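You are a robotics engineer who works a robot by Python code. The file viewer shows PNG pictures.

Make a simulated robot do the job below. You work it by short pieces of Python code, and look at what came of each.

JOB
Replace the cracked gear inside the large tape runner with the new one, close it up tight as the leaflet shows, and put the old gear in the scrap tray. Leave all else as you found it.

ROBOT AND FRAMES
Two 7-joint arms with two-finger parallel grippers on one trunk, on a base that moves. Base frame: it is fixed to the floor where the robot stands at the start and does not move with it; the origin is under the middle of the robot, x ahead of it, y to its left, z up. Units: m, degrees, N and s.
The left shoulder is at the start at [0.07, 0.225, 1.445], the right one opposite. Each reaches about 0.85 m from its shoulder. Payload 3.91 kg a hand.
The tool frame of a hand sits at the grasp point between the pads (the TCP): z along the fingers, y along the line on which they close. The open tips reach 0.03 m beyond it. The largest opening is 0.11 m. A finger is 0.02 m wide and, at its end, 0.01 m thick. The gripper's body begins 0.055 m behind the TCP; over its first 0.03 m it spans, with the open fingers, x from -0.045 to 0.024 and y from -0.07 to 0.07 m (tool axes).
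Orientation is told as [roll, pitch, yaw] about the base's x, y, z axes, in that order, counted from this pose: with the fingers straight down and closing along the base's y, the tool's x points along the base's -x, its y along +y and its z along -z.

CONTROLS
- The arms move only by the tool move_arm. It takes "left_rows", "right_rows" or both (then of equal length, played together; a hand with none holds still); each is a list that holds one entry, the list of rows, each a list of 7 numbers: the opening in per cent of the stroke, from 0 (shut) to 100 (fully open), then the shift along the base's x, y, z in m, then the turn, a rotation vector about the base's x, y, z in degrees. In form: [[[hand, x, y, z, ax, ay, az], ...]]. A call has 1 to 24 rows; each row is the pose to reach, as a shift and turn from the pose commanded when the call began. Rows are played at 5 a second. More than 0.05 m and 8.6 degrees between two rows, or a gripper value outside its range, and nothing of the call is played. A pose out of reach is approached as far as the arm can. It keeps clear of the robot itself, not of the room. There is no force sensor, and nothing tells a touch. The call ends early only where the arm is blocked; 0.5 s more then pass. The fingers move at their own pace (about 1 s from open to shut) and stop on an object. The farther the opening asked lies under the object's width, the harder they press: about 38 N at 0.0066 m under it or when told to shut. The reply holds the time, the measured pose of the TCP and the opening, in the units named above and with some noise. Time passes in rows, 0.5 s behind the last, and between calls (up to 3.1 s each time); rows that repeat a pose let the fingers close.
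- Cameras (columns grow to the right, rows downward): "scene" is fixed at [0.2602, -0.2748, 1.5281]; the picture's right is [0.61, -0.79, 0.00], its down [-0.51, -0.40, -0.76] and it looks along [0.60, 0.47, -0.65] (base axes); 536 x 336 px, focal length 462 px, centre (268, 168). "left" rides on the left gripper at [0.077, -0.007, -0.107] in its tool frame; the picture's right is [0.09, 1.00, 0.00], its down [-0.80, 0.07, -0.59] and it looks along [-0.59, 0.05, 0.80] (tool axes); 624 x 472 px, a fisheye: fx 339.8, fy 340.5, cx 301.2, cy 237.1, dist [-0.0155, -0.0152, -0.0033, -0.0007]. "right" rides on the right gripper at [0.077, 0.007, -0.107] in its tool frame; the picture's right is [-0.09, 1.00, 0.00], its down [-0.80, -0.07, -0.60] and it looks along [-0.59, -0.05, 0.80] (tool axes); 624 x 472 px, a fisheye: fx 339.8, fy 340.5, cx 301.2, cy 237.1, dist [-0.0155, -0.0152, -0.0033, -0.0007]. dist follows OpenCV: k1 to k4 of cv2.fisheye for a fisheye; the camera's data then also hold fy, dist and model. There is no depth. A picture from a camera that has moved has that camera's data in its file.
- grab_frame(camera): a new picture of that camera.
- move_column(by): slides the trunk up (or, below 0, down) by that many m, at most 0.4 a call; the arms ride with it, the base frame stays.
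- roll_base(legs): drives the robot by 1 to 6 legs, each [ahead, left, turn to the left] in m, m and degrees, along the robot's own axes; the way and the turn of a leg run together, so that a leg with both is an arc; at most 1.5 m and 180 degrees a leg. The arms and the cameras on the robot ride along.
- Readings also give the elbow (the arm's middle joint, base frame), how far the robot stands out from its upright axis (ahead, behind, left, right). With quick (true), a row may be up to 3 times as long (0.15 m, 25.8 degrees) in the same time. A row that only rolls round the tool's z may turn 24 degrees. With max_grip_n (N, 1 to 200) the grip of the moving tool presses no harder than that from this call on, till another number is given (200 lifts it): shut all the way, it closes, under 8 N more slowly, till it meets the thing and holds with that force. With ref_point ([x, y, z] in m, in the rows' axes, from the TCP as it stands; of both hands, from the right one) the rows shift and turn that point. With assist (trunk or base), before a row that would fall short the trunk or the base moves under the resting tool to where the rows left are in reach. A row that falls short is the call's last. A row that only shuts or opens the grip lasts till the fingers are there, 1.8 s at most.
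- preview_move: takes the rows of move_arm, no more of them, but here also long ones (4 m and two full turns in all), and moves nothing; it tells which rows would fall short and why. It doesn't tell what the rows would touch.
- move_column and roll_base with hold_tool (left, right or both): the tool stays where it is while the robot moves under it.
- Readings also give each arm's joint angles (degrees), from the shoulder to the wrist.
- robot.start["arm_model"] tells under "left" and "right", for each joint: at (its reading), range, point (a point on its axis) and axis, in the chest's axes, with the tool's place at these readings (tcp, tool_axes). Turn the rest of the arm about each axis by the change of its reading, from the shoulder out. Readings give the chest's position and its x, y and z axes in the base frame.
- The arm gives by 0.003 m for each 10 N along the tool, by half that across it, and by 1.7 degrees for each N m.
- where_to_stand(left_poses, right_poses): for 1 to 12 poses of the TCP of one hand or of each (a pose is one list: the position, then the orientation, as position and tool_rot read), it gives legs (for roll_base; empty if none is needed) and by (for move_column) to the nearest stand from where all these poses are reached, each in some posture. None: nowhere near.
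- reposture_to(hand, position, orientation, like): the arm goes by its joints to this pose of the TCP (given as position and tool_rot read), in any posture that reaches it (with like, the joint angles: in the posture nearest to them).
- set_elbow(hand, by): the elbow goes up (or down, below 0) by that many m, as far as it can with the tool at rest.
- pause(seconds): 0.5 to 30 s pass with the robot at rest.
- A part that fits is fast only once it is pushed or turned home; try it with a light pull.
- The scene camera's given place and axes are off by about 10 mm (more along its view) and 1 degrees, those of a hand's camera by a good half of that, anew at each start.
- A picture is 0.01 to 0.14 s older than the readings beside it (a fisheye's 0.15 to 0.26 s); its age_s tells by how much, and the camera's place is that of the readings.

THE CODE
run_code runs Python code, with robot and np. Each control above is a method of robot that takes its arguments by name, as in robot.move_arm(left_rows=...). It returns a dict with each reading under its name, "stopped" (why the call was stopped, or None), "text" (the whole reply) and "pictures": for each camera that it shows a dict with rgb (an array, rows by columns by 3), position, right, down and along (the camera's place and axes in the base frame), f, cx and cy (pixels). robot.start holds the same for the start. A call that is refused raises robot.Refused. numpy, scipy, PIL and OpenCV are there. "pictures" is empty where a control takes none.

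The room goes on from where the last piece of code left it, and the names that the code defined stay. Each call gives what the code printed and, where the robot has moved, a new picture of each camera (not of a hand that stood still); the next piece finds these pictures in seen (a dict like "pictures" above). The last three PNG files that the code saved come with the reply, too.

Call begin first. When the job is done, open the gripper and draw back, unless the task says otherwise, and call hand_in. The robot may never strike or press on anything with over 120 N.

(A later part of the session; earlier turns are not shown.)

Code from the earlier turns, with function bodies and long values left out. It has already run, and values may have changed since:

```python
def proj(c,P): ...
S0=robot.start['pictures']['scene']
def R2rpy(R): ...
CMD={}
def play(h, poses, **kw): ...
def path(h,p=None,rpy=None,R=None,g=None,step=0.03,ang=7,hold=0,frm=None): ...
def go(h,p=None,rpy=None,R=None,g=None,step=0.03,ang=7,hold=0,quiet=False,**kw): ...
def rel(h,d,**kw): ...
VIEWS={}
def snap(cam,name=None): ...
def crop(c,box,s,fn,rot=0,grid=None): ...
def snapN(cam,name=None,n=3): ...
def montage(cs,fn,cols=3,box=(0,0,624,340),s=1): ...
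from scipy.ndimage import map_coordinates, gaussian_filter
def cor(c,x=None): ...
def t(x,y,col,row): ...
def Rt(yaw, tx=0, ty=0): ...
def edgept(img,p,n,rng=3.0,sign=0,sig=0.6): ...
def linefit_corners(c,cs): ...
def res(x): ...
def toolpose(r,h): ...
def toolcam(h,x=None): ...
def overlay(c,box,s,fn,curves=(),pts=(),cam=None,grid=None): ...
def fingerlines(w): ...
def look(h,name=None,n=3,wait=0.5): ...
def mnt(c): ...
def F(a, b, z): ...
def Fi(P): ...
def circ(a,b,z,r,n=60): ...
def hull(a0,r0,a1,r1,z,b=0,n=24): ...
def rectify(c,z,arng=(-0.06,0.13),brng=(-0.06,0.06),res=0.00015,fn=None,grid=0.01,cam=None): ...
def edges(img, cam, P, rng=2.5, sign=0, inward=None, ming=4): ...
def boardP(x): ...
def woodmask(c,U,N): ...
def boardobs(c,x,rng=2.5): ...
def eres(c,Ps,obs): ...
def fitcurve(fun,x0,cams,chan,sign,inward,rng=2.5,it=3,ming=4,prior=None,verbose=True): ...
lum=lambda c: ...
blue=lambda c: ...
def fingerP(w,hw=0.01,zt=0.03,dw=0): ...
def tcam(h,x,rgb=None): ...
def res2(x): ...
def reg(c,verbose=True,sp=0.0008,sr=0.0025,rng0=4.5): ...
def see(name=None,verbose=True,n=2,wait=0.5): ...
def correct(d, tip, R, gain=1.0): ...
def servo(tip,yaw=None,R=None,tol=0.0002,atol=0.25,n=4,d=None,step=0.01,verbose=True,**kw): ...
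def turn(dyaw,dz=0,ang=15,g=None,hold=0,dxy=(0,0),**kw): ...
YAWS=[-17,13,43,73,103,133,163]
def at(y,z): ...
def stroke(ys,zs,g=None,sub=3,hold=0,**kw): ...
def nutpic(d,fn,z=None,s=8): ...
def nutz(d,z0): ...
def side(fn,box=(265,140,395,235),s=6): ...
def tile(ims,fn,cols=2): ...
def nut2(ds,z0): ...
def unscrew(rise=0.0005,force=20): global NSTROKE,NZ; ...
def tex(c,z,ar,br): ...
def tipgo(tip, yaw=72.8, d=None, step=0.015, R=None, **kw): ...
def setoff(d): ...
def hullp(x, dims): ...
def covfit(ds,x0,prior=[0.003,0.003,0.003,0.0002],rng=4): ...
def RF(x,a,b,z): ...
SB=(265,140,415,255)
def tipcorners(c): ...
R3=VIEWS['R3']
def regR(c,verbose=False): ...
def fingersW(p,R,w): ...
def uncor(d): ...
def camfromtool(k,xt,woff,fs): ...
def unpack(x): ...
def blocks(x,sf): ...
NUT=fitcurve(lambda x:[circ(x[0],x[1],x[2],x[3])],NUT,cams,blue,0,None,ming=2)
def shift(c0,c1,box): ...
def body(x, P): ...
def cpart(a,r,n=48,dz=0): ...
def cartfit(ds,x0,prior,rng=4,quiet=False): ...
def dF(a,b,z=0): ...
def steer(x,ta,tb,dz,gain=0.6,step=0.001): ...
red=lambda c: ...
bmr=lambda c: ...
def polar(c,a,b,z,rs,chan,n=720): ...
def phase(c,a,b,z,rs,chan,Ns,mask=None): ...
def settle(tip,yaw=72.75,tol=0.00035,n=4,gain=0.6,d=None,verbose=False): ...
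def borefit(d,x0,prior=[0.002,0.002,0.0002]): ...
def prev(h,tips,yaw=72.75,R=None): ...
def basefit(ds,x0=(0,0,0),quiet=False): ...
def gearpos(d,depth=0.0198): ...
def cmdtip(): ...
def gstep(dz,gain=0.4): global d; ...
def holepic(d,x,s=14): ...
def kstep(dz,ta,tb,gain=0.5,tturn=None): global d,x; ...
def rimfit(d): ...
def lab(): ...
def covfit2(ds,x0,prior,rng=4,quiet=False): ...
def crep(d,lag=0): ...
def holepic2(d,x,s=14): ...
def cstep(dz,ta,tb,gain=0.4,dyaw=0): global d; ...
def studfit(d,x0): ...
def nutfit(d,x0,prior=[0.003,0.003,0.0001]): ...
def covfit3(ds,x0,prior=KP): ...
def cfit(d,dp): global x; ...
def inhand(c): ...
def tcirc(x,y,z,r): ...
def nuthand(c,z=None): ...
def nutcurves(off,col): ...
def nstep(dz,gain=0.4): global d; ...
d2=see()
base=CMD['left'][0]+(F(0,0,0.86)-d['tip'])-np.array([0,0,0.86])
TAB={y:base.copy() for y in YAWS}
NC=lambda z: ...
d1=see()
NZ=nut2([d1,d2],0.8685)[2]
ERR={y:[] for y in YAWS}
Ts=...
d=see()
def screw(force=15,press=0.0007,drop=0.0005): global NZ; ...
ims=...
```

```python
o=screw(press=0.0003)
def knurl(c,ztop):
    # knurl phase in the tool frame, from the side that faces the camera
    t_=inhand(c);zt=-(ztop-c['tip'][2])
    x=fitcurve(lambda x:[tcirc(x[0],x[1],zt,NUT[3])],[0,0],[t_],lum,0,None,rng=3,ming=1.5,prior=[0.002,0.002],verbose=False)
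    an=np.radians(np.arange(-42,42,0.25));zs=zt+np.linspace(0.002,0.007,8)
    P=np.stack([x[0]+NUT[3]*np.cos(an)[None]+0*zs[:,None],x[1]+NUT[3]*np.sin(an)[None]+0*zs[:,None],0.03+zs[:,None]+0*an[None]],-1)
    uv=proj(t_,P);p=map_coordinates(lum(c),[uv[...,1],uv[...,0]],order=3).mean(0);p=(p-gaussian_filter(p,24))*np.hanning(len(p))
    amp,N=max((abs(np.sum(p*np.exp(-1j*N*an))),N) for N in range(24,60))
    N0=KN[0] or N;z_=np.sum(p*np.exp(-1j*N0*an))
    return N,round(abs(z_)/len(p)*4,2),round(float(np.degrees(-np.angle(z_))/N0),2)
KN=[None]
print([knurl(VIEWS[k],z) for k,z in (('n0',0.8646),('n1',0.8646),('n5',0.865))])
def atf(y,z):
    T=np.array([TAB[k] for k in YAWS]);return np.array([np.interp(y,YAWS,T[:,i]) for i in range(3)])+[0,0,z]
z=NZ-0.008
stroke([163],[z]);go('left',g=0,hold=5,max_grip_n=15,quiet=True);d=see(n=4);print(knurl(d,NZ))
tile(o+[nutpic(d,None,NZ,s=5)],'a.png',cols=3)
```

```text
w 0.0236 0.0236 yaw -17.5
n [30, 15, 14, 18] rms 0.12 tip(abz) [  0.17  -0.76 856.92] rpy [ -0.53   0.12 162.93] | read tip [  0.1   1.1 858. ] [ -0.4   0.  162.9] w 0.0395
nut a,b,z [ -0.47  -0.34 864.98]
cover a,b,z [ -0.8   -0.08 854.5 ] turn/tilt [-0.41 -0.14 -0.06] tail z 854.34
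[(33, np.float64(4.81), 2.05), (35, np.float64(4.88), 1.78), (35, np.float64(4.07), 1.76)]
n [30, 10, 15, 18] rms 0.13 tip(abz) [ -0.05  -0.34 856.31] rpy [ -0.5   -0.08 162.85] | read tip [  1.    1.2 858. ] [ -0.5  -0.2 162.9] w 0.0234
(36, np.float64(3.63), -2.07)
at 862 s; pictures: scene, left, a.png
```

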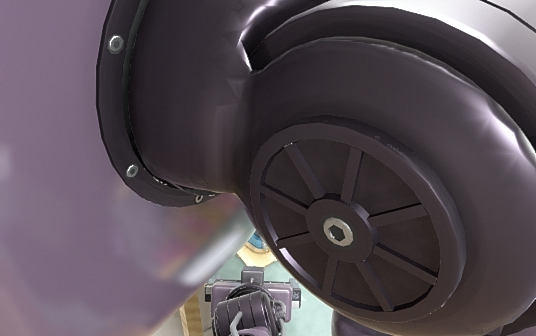

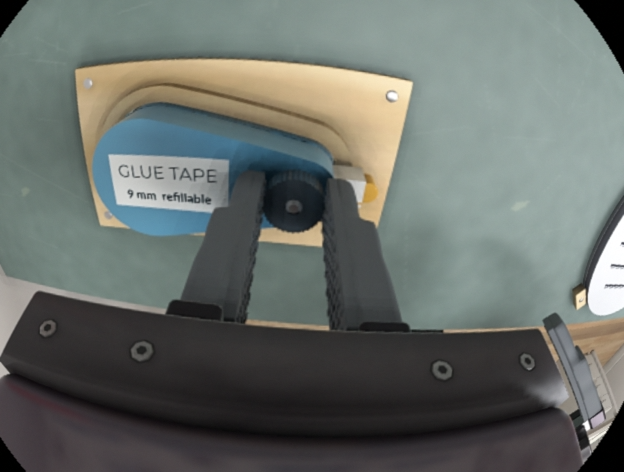

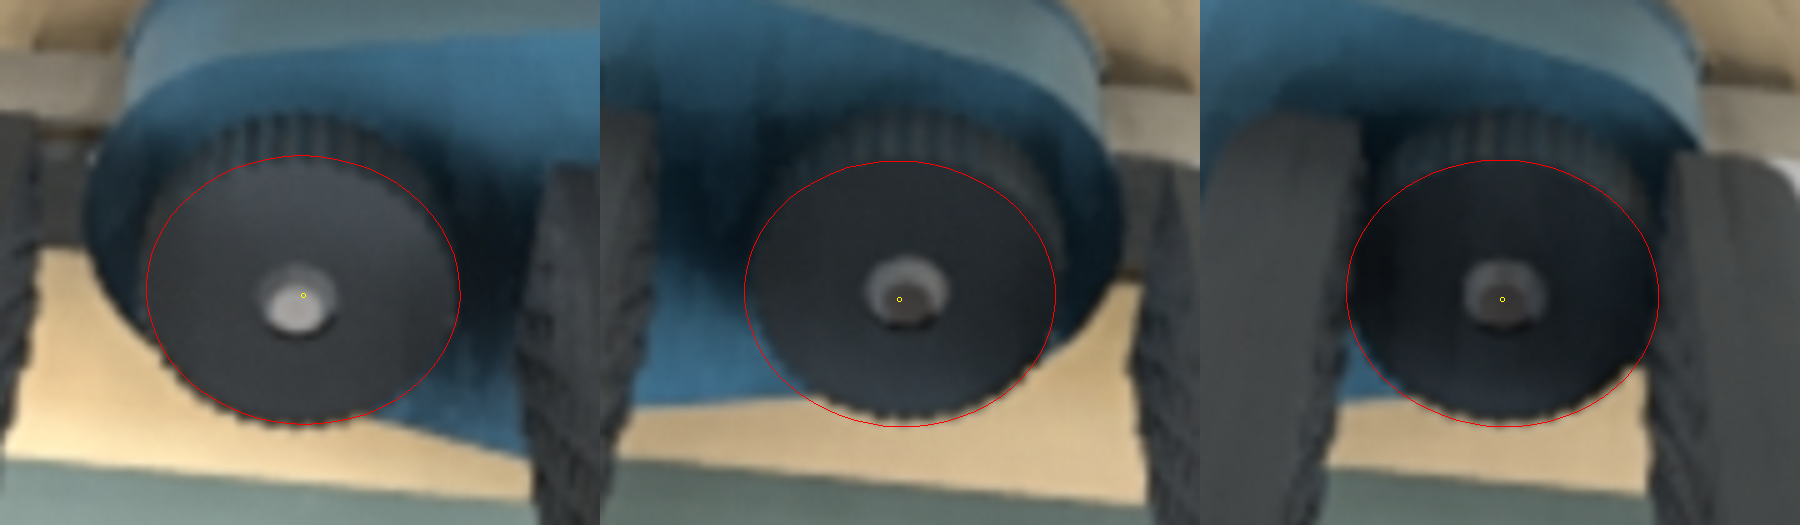

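```python
KN[0]=36;yw=163;zc=z+0.0002
def tstep(dy):
    global yw,d
    yw-=dy
    go('left',atf(yw,zc),[0,0,yw],ang=3.6,quiet=True);d=see(verbose=False,n=3)
    k=knurl(d,0.8648)
    try:
        xx=covfit2([d],[-0.0005,0,-0.0005,0.8544,0,0],[0.002,0.002,0.002,0.0002,0.0002,0.0002],quiet=True,rng=5)
    except Exception: xx=np.zeros(6)
    print('yaw %.1f seen %.1f'%(yw,R2rpy(d['vR'])[2]),'knurl',k,'tip',np.round(Fi(d['tip'])*1000,1),'cover turn %.2f'%np.degrees(xx[2]*10),'w',d['w'])
    return k[2]
kp=-2.07;slip=0
for i in range(22):
    k=tstep(7);dk=(k-kp+5)%10-5;kp=k
    slip=slip+1 if abs(dk)>1.5 else 0
    if slip>=2: print('slipping');break
nutpic(d,'a.png',0.8648,s=6)
```

```text
yaw 156.0 seen 156.1 knurl (35, np.float64(4.91), -2.17) tip [ -0.3  -0.2 856.7] cover turn -0.64 w 0.0234
yaw 149.0 seen 149.1 knurl (36, np.float64(6.65), -2.33) tip [ -0.6  -0.7 856.2] cover turn -0.24 w 0.0234
yaw 142.0 seen 141.8 knurl (36, np.float64(6.08), -1.97) tip [ -0.4  -0.3 856.6] cover turn -0.69 w 0.0234
yaw 135.0 seen 134.9 knurl (36, np.float64(6.84), -2.07) tip [ -0.2  -0.1 856.3] cover turn -0.83 w 0.0234
yaw 128.0 seen 128.1 knurl (36, np.float64(7.19), -1.97) tip [ -0.4   0.4 856.4] cover turn -1.41 w 0.0234
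yaw 121.0 seen 121.1 knurl (36, np.float64(7.03), -1.98) tip [ -0.8  -0.4 856.4] cover turn -0.38 w 0.0234
yaw 114.0 seen 114.0 knurl (36, np.float64(7.55), -1.88) tip [ -0.9  -0.3 856.3] cover turn -0.35 w 0.0234
yaw 107.0 seen 106.7 knurl (36, np.float64(6.68), -2.33) tip [ -0.4   0.1 856.4] cover turn -1.05 w 0.0234
yaw 100.0 seen 100.1 knurl (36, np.float64(5.66), -2.18) tip [ -0.6   0.5 856.4] cover turn -0.34 w 0.0234
yaw 93.0 seen 93.2 knurl (36, np.float64(4.17), -1.1) tip [ -0.4   0.6 856.5] cover turn -1.12 w 0.0234
yaw 86.0 seen 86.1 knurl (36, np.float64(3.97), -1.36) tip [ -0.4   0.6 856.5] cover turn -1.42 w 0.0234
yaw 79.0 seen 79.1 knurl (36, np.float64(2.82), -2.05) tip [ -0.5   0.7 856.4] cover turn -1.38 w 0.0234
yaw 72.0 seen 72.1 knurl (36, np.float64(1.38), -2.3) tip [ -0.6   0.6 856.4] cover turn -1.44 w 0.0234
yaw 65.0 seen 65.0 knurl (30, np.float64(0.49), -2.4) tip [ -0.7   0.7 856.3] cover turn -1.61 w 0.0234
yaw 58.0 seen 58.0 knurl (35, np.float64(2.41), 1.81) tip [ -0.5   0.6 856.6] cover turn -1.64 w 0.0234
yaw 51.0 seen 51.2 knurl (35, np.float64(2.63), 2.11) tip [ -0.7   0.6 856.5] cover turn -1.73 w 0.0234
yaw 44.0 seen 44.1 knurl (35, np.float64(4.22), 0.95) tip [ -0.6   0.6 856.6] cover turn -1.72 w 0.0234
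yaw 37.0 seen 37.0 knurl (35, np.float64(2.86), 0.01) tip [ -0.6   0.5 856.7] cover turn -2.50 w 0.0234
yaw 30.0 seen 30.0 knurl (36, np.float64(4.36), -0.97) tip [ -0.7   0.4 856.7] cover turn -2.03 w 0.0234
yaw 23.0 seen 23.1 knurl (35, np.float64(4.9), -3.57) tip [ -0.7   0.5 856.9] cover turn -2.05 w 0.0236
yaw 16.0 seen 15.8 knurl (35, np.float64(5.76), -0.79) tip [ -0.6   0.7 856.6] cover turn -2.08 w 0.0242
slipping
at 888 s; pictures: scene, left, a.png
```

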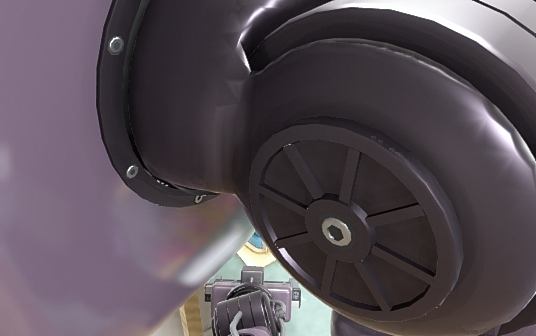

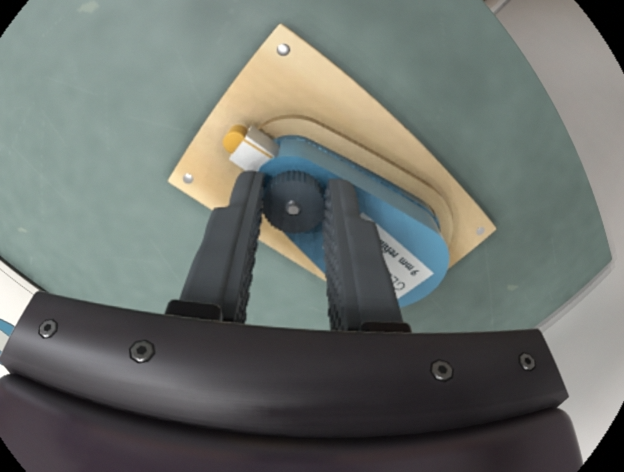

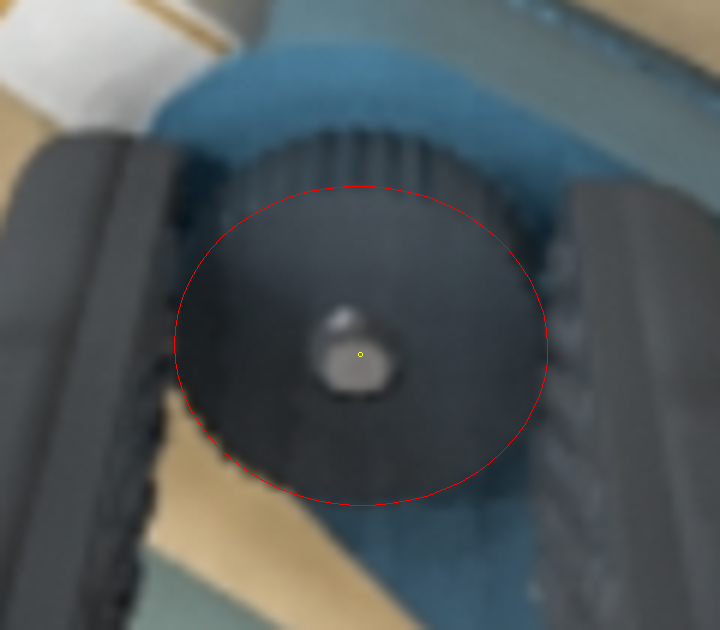

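```python
def nutstate(tag):
    d=see(verbose=False,n=5);k=knurl(d,0.8648)
    xx=covfit2([d],[-0.0005,0.0005,-0.003,0.8544,0,0],[0.002,0.002,0.002,0.0002,0.0002,0.0002],quiet=True,rng=5)
    yv=R2rpy(d['vR'])[2];tn=np.degrees(xx[2]*10)
    print(tag,'yaw %.2f'%yv,k,'cover turn %.2f'%tn,'nut angle on the runner (mod 10) %.2f'%((yv-k[2]-tn)%10),'tip',np.round(Fi(d['tip'])*1000,1))
    return d
go('left',g=36,hold=4,quiet=True)
yw=13;go('left',atf(yw,zc),[0,0,yw],quiet=True,hold=1);d=nutstate('before')
go('left',g=0,hold=5,max_grip_n=24,quiet=True);d=nutstate('gripped')
for i in range(4): tstep(3.5)
go('left',g=36,hold=4,quiet=True)
yw=13;go('left',atf(yw,zc),[0,0,yw],quiet=True,hold=1);d=nutstate('after')
```

```text
before yaw 12.80 (36, np.float64(6.46), -3.52) cover turn -1.65 nut angle on the runner (mod 10) 7.97 tip [ -1.2   0.5 857. ]
gripped yaw 12.91 (35, np.float64(7.07), -4.08) cover turn -1.30 nut angle on the runner (mod 10) 8.28 tip [ -1.2   0.8 856.8]
yaw 9.5 seen 9.6 knurl (36, np.float64(5.21), 3.42) tip [ -0.4   0.9 857.1] cover turn -1.74 w 0.0238
yaw 6.0 seen 6.3 knurl (36, np.float64(5.6), 0.5) tip [ -0.6   0.8 857.1] cover turn -1.72 w 0.0241
yaw 2.5 seen 2.6 knurl (35, np.float64(5.44), -3.58) tip [ -0.7   0.8 857. ] cover turn -1.65 w 0.0239
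yaw -1.0 seen -0.9 knurl (35, np.float64(4.64), 4.05) tip [ -0.8   1.2 857. ] cover turn -1.63 w 0.0233
after yaw 12.82 (36, np.float64(6.33), -2.36) cover turn -1.83 nut angle on the runner (mod 10) 7.00 tip [ -0.5  -0.  857. ]
at 900 s; pictures: scene, left
```

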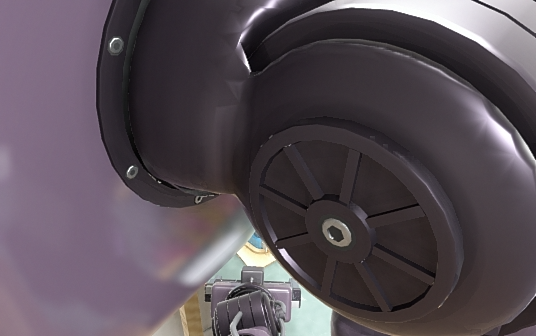

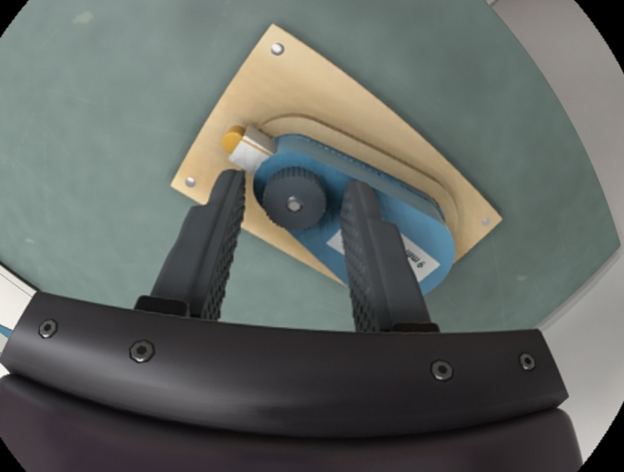

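```python
rel('left',[0,0,0.025],step=0.006,quiet=True);d=see();setoff(d)
go('left',g=100,quiet=True)
tipgo(F(0.035,0.0,0.882),-17.25,hold=1);see('Z2',n=4)
tipgo(F(0.04,0.0,0.882),72.75,hold=1);see('Z0',n=4)
tipgo(F(0.035,0.0,0.882),162.75,hold=1);see('Z1',n=4)
tipgo(F(0.06,-0.03,0.91),72.75,hold=1);d=see('Z3',n=4)
ZV=[VIEWS[k] for k in ('Z0','Z1','Z2','Z3')]
xz=covfit3(ZV,[-0.0005,0.0006,-0.003,0.8543,0,0]);xz=covfit3(ZV,xz)
nz=fitcurve(lambda x:[circ(x[0],x[1],x[2],x[3])],[-0.0004,0.0005,0.8648,NUT[3]],ZV,blue,0,None,ming=2);print('start',NUT*1000)
tile([rectify(VIEWS[k],0.8348,(-0.05,0.11),(-0.045,0.045),res=0.00018) for k in ('Z1','Z2')]+[side(None,SB,5),crop(R3,SB,5,None,rot=180)],'a.png')
```

```text
n [18, 30, 18, 9] rms 0.14 tip(abz) [ -0.99   0.95 880.55] rpy [-0.27  0.31 12.8 ] | read tip [ -1.    2.1 882.8] [-0.2  0.2 12.8] w 0.0397
n [24, 30, 13, 13] rms 0.14 tip(abz) [ 36.02  -0.28 882.06] rpy [ -0.47   0.08 -17.62] | read tip [ 36.3  -0.9 883.2] [ -0.3   0.2 -17.5] w 0.11
n [29, 30, 0, 14] rms 0.13 tip(abz) [ 39.97  -0.48 882.95] rpy [-0.31 -0.07 72.48] | read tip [ 39.9   2.2 884.3] [-0.4 -0.1 72.3] w 0.11
n [30, 27, 13, 12] rms 0.14 tip(abz) [ 34.76  -1.27 882.5 ] rpy [ -0.3   -0.04 162.7 ] | read tip [ 35.6   1.8 884. ] [ -0.3   0.1 162.6] w 0.11
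n [25, 29, 0, 18] rms 0.16 tip(abz) [ 59.38 -30.76 910.76] rpy [-0.12  0.1  72.38] | read tip [ 59.5 -30.  911.4] [ 0.1  0.  72.2] w 0.11
cover a,b,z [ -0.73   0.78 854.22] turn/tilt [-1.54 -0.06  0.12] tail z 854.16
cover a,b,z [ -0.74   0.78 854.21] turn/tilt [-1.54 -0.04  0.14] tail z 854.16
fit [ -0.6141   0.5844 864.4056  12.2629] n 207 med 0.25264702470574857
start [ -0.0125   0.1846 864.7849  12.2227]
at 916 s; pictures: scene, left, a.png
```

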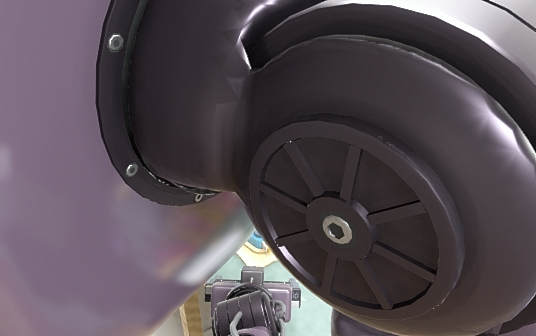

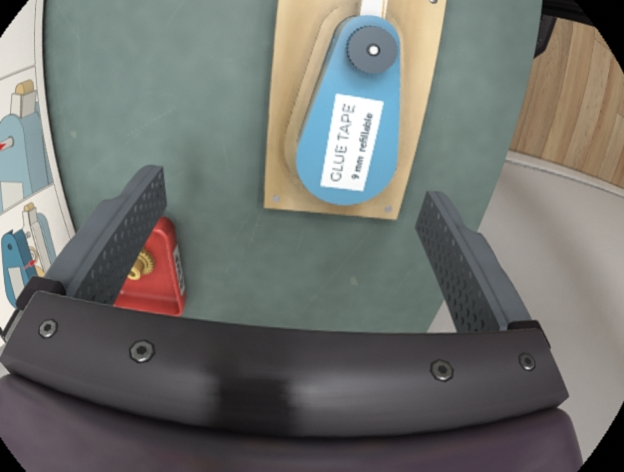

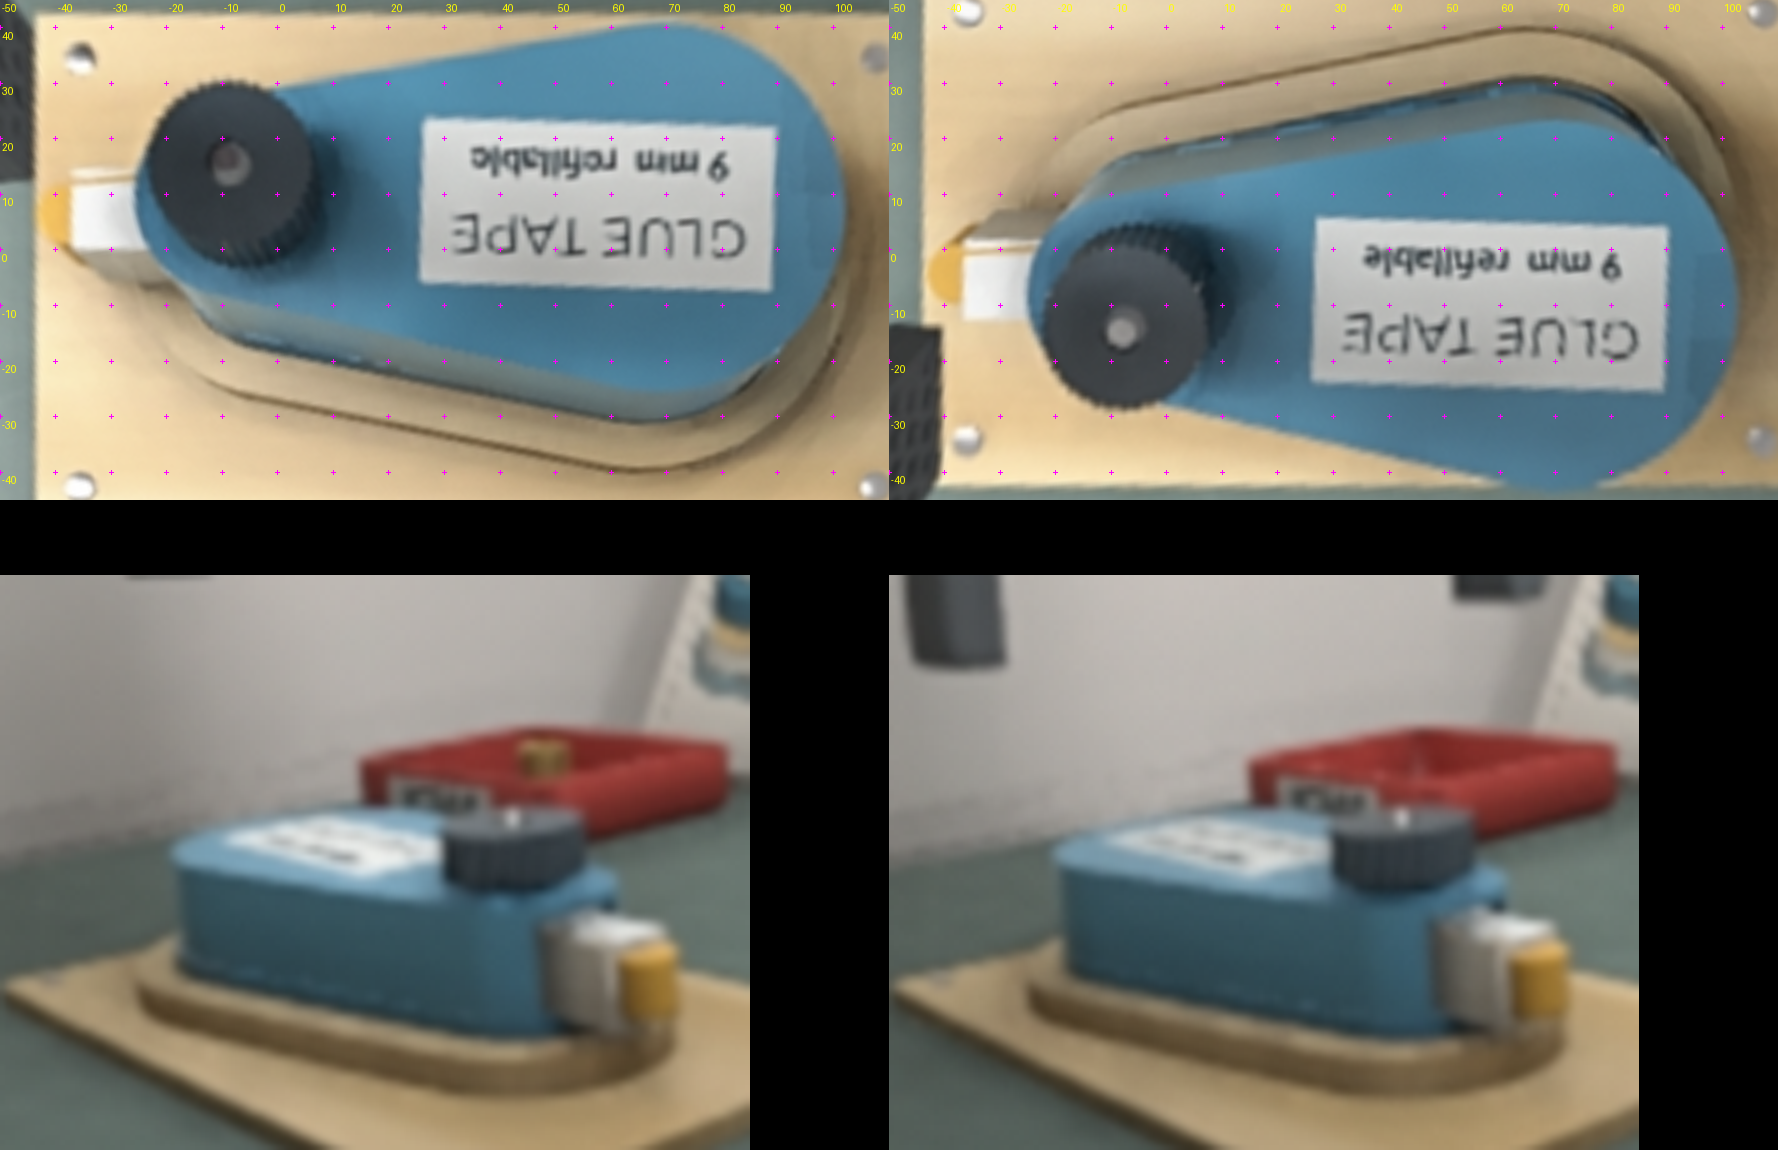

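```python
r=go('right',[0.585,-0.06,0.96],[0,-40,30],step=0.02)
r=go('right',[0.62,-0.19,1.0],[0,-35,10],step=0.025)
r=go('left',[0.76,0.17,0.985],[0,0,72.75],step=0.02)
r=robot.roll_base(legs=[[-0.29,0.0,0]]);print(r['text'])
robot.pause(seconds=2)
s=snapN('scene',None,3)
tile([crop(S0,(130,20,536,336),2.3,None),crop(s,(130,20,536,336),2.3,None)],'a.png')
tile([crop(S0,(190,130,370,290),5,None),crop(s,(190,130,370,290),5,None)],'b.png')
```

```text
right [ 0.5844 -0.0595  0.961 ] [0.1, -40.0, 30.0] w 0.1099 q [-5.9, 40.3, -72.2, 116.5, 31.9, -42.7, 19.0]
right [ 0.6192 -0.1914  1.0013] [0.1, -34.8, 10.5] w 0.1099 q [-11.5, 58.9, -56.2, 129.0, 22.9, -52.9, 44.1]
left [0.7586 0.1683 0.9844] [0.1, 0.1, 72.4] w 0.11 q [2.0, -0.7, -2.9, 95.9, -3.5, -97.8, 78.6]
time: 922.4
left_position: [0.4717, 0.1696, 0.9828]
left_tool_rot: [-0.1, 0.0, 72.8]
left_grip_width: 0.11
left_joint angles: [1.9, -0.6, -3.0, 95.9, -3.5, -97.7, 78.7]
left_elbow: [0.1096, 0.1907, 1.1462]
right_position: [0.3337, -0.1905, 1.0002]
right_tool_rot: [0.1, -34.8, 10.9]
right_grip_width: 0.1099
right_joint angles: [-11.5, 58.9, -56.3, 129.0, 23.0, -52.9, 43.9]
right_elbow: [0.0654, -0.5025, 1.2779]
trunk travel left (down, up): [-0.939, 0.001]
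robot x, y, heading: [0.0138, -0.0304, 0.4]
stands out: [0.53, 0.265, 0.28, 0.548]
chest position: [0.0149, -0.0314, 1.4434]
chest axes: [[1.0, 0.0068, -0.0011], [-0.0068, 1.0, 0.0007], [0.0011, -0.0007, 1.0]]
at 924 s; pictures: scene, right, left, a.png, b.png
```

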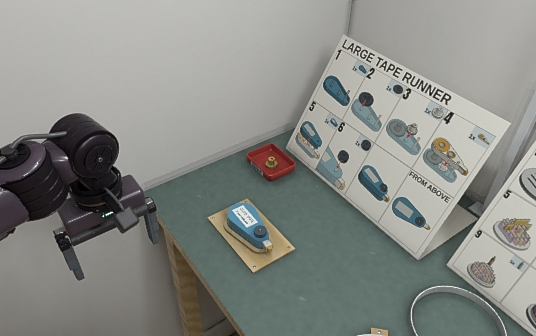

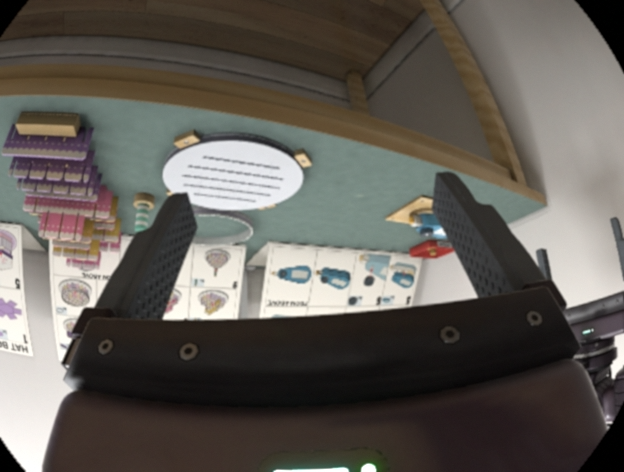

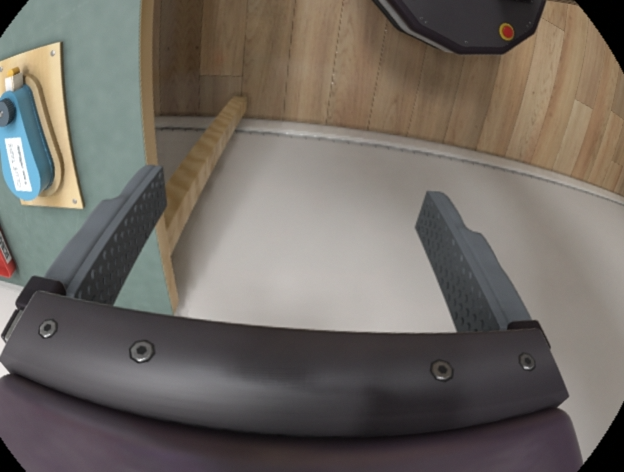

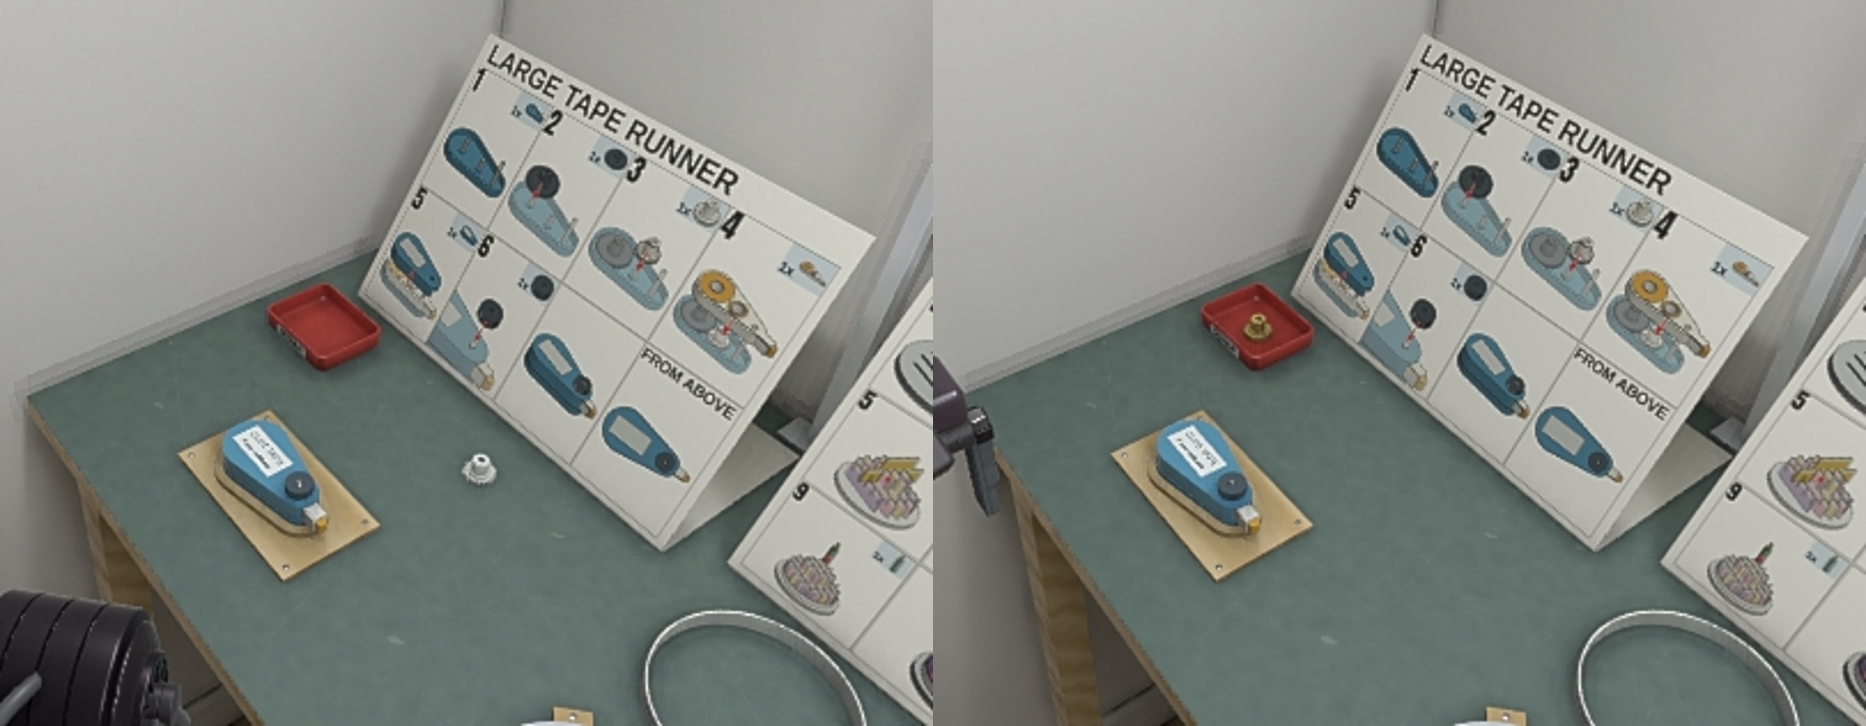

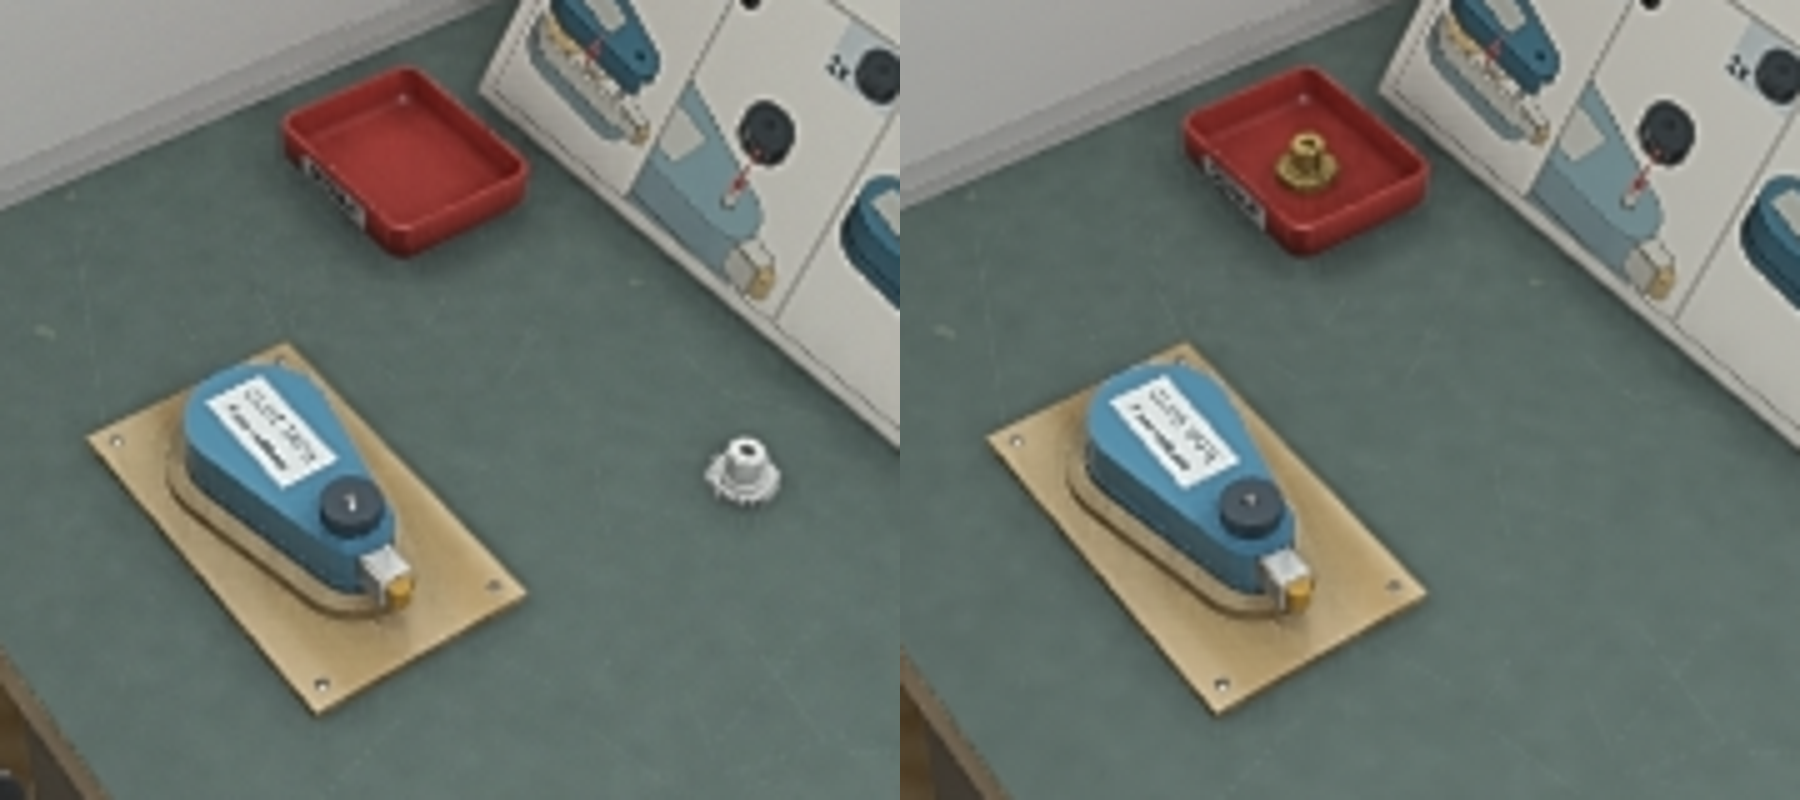

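Request:
hand_in()

```text
Handed in.
```

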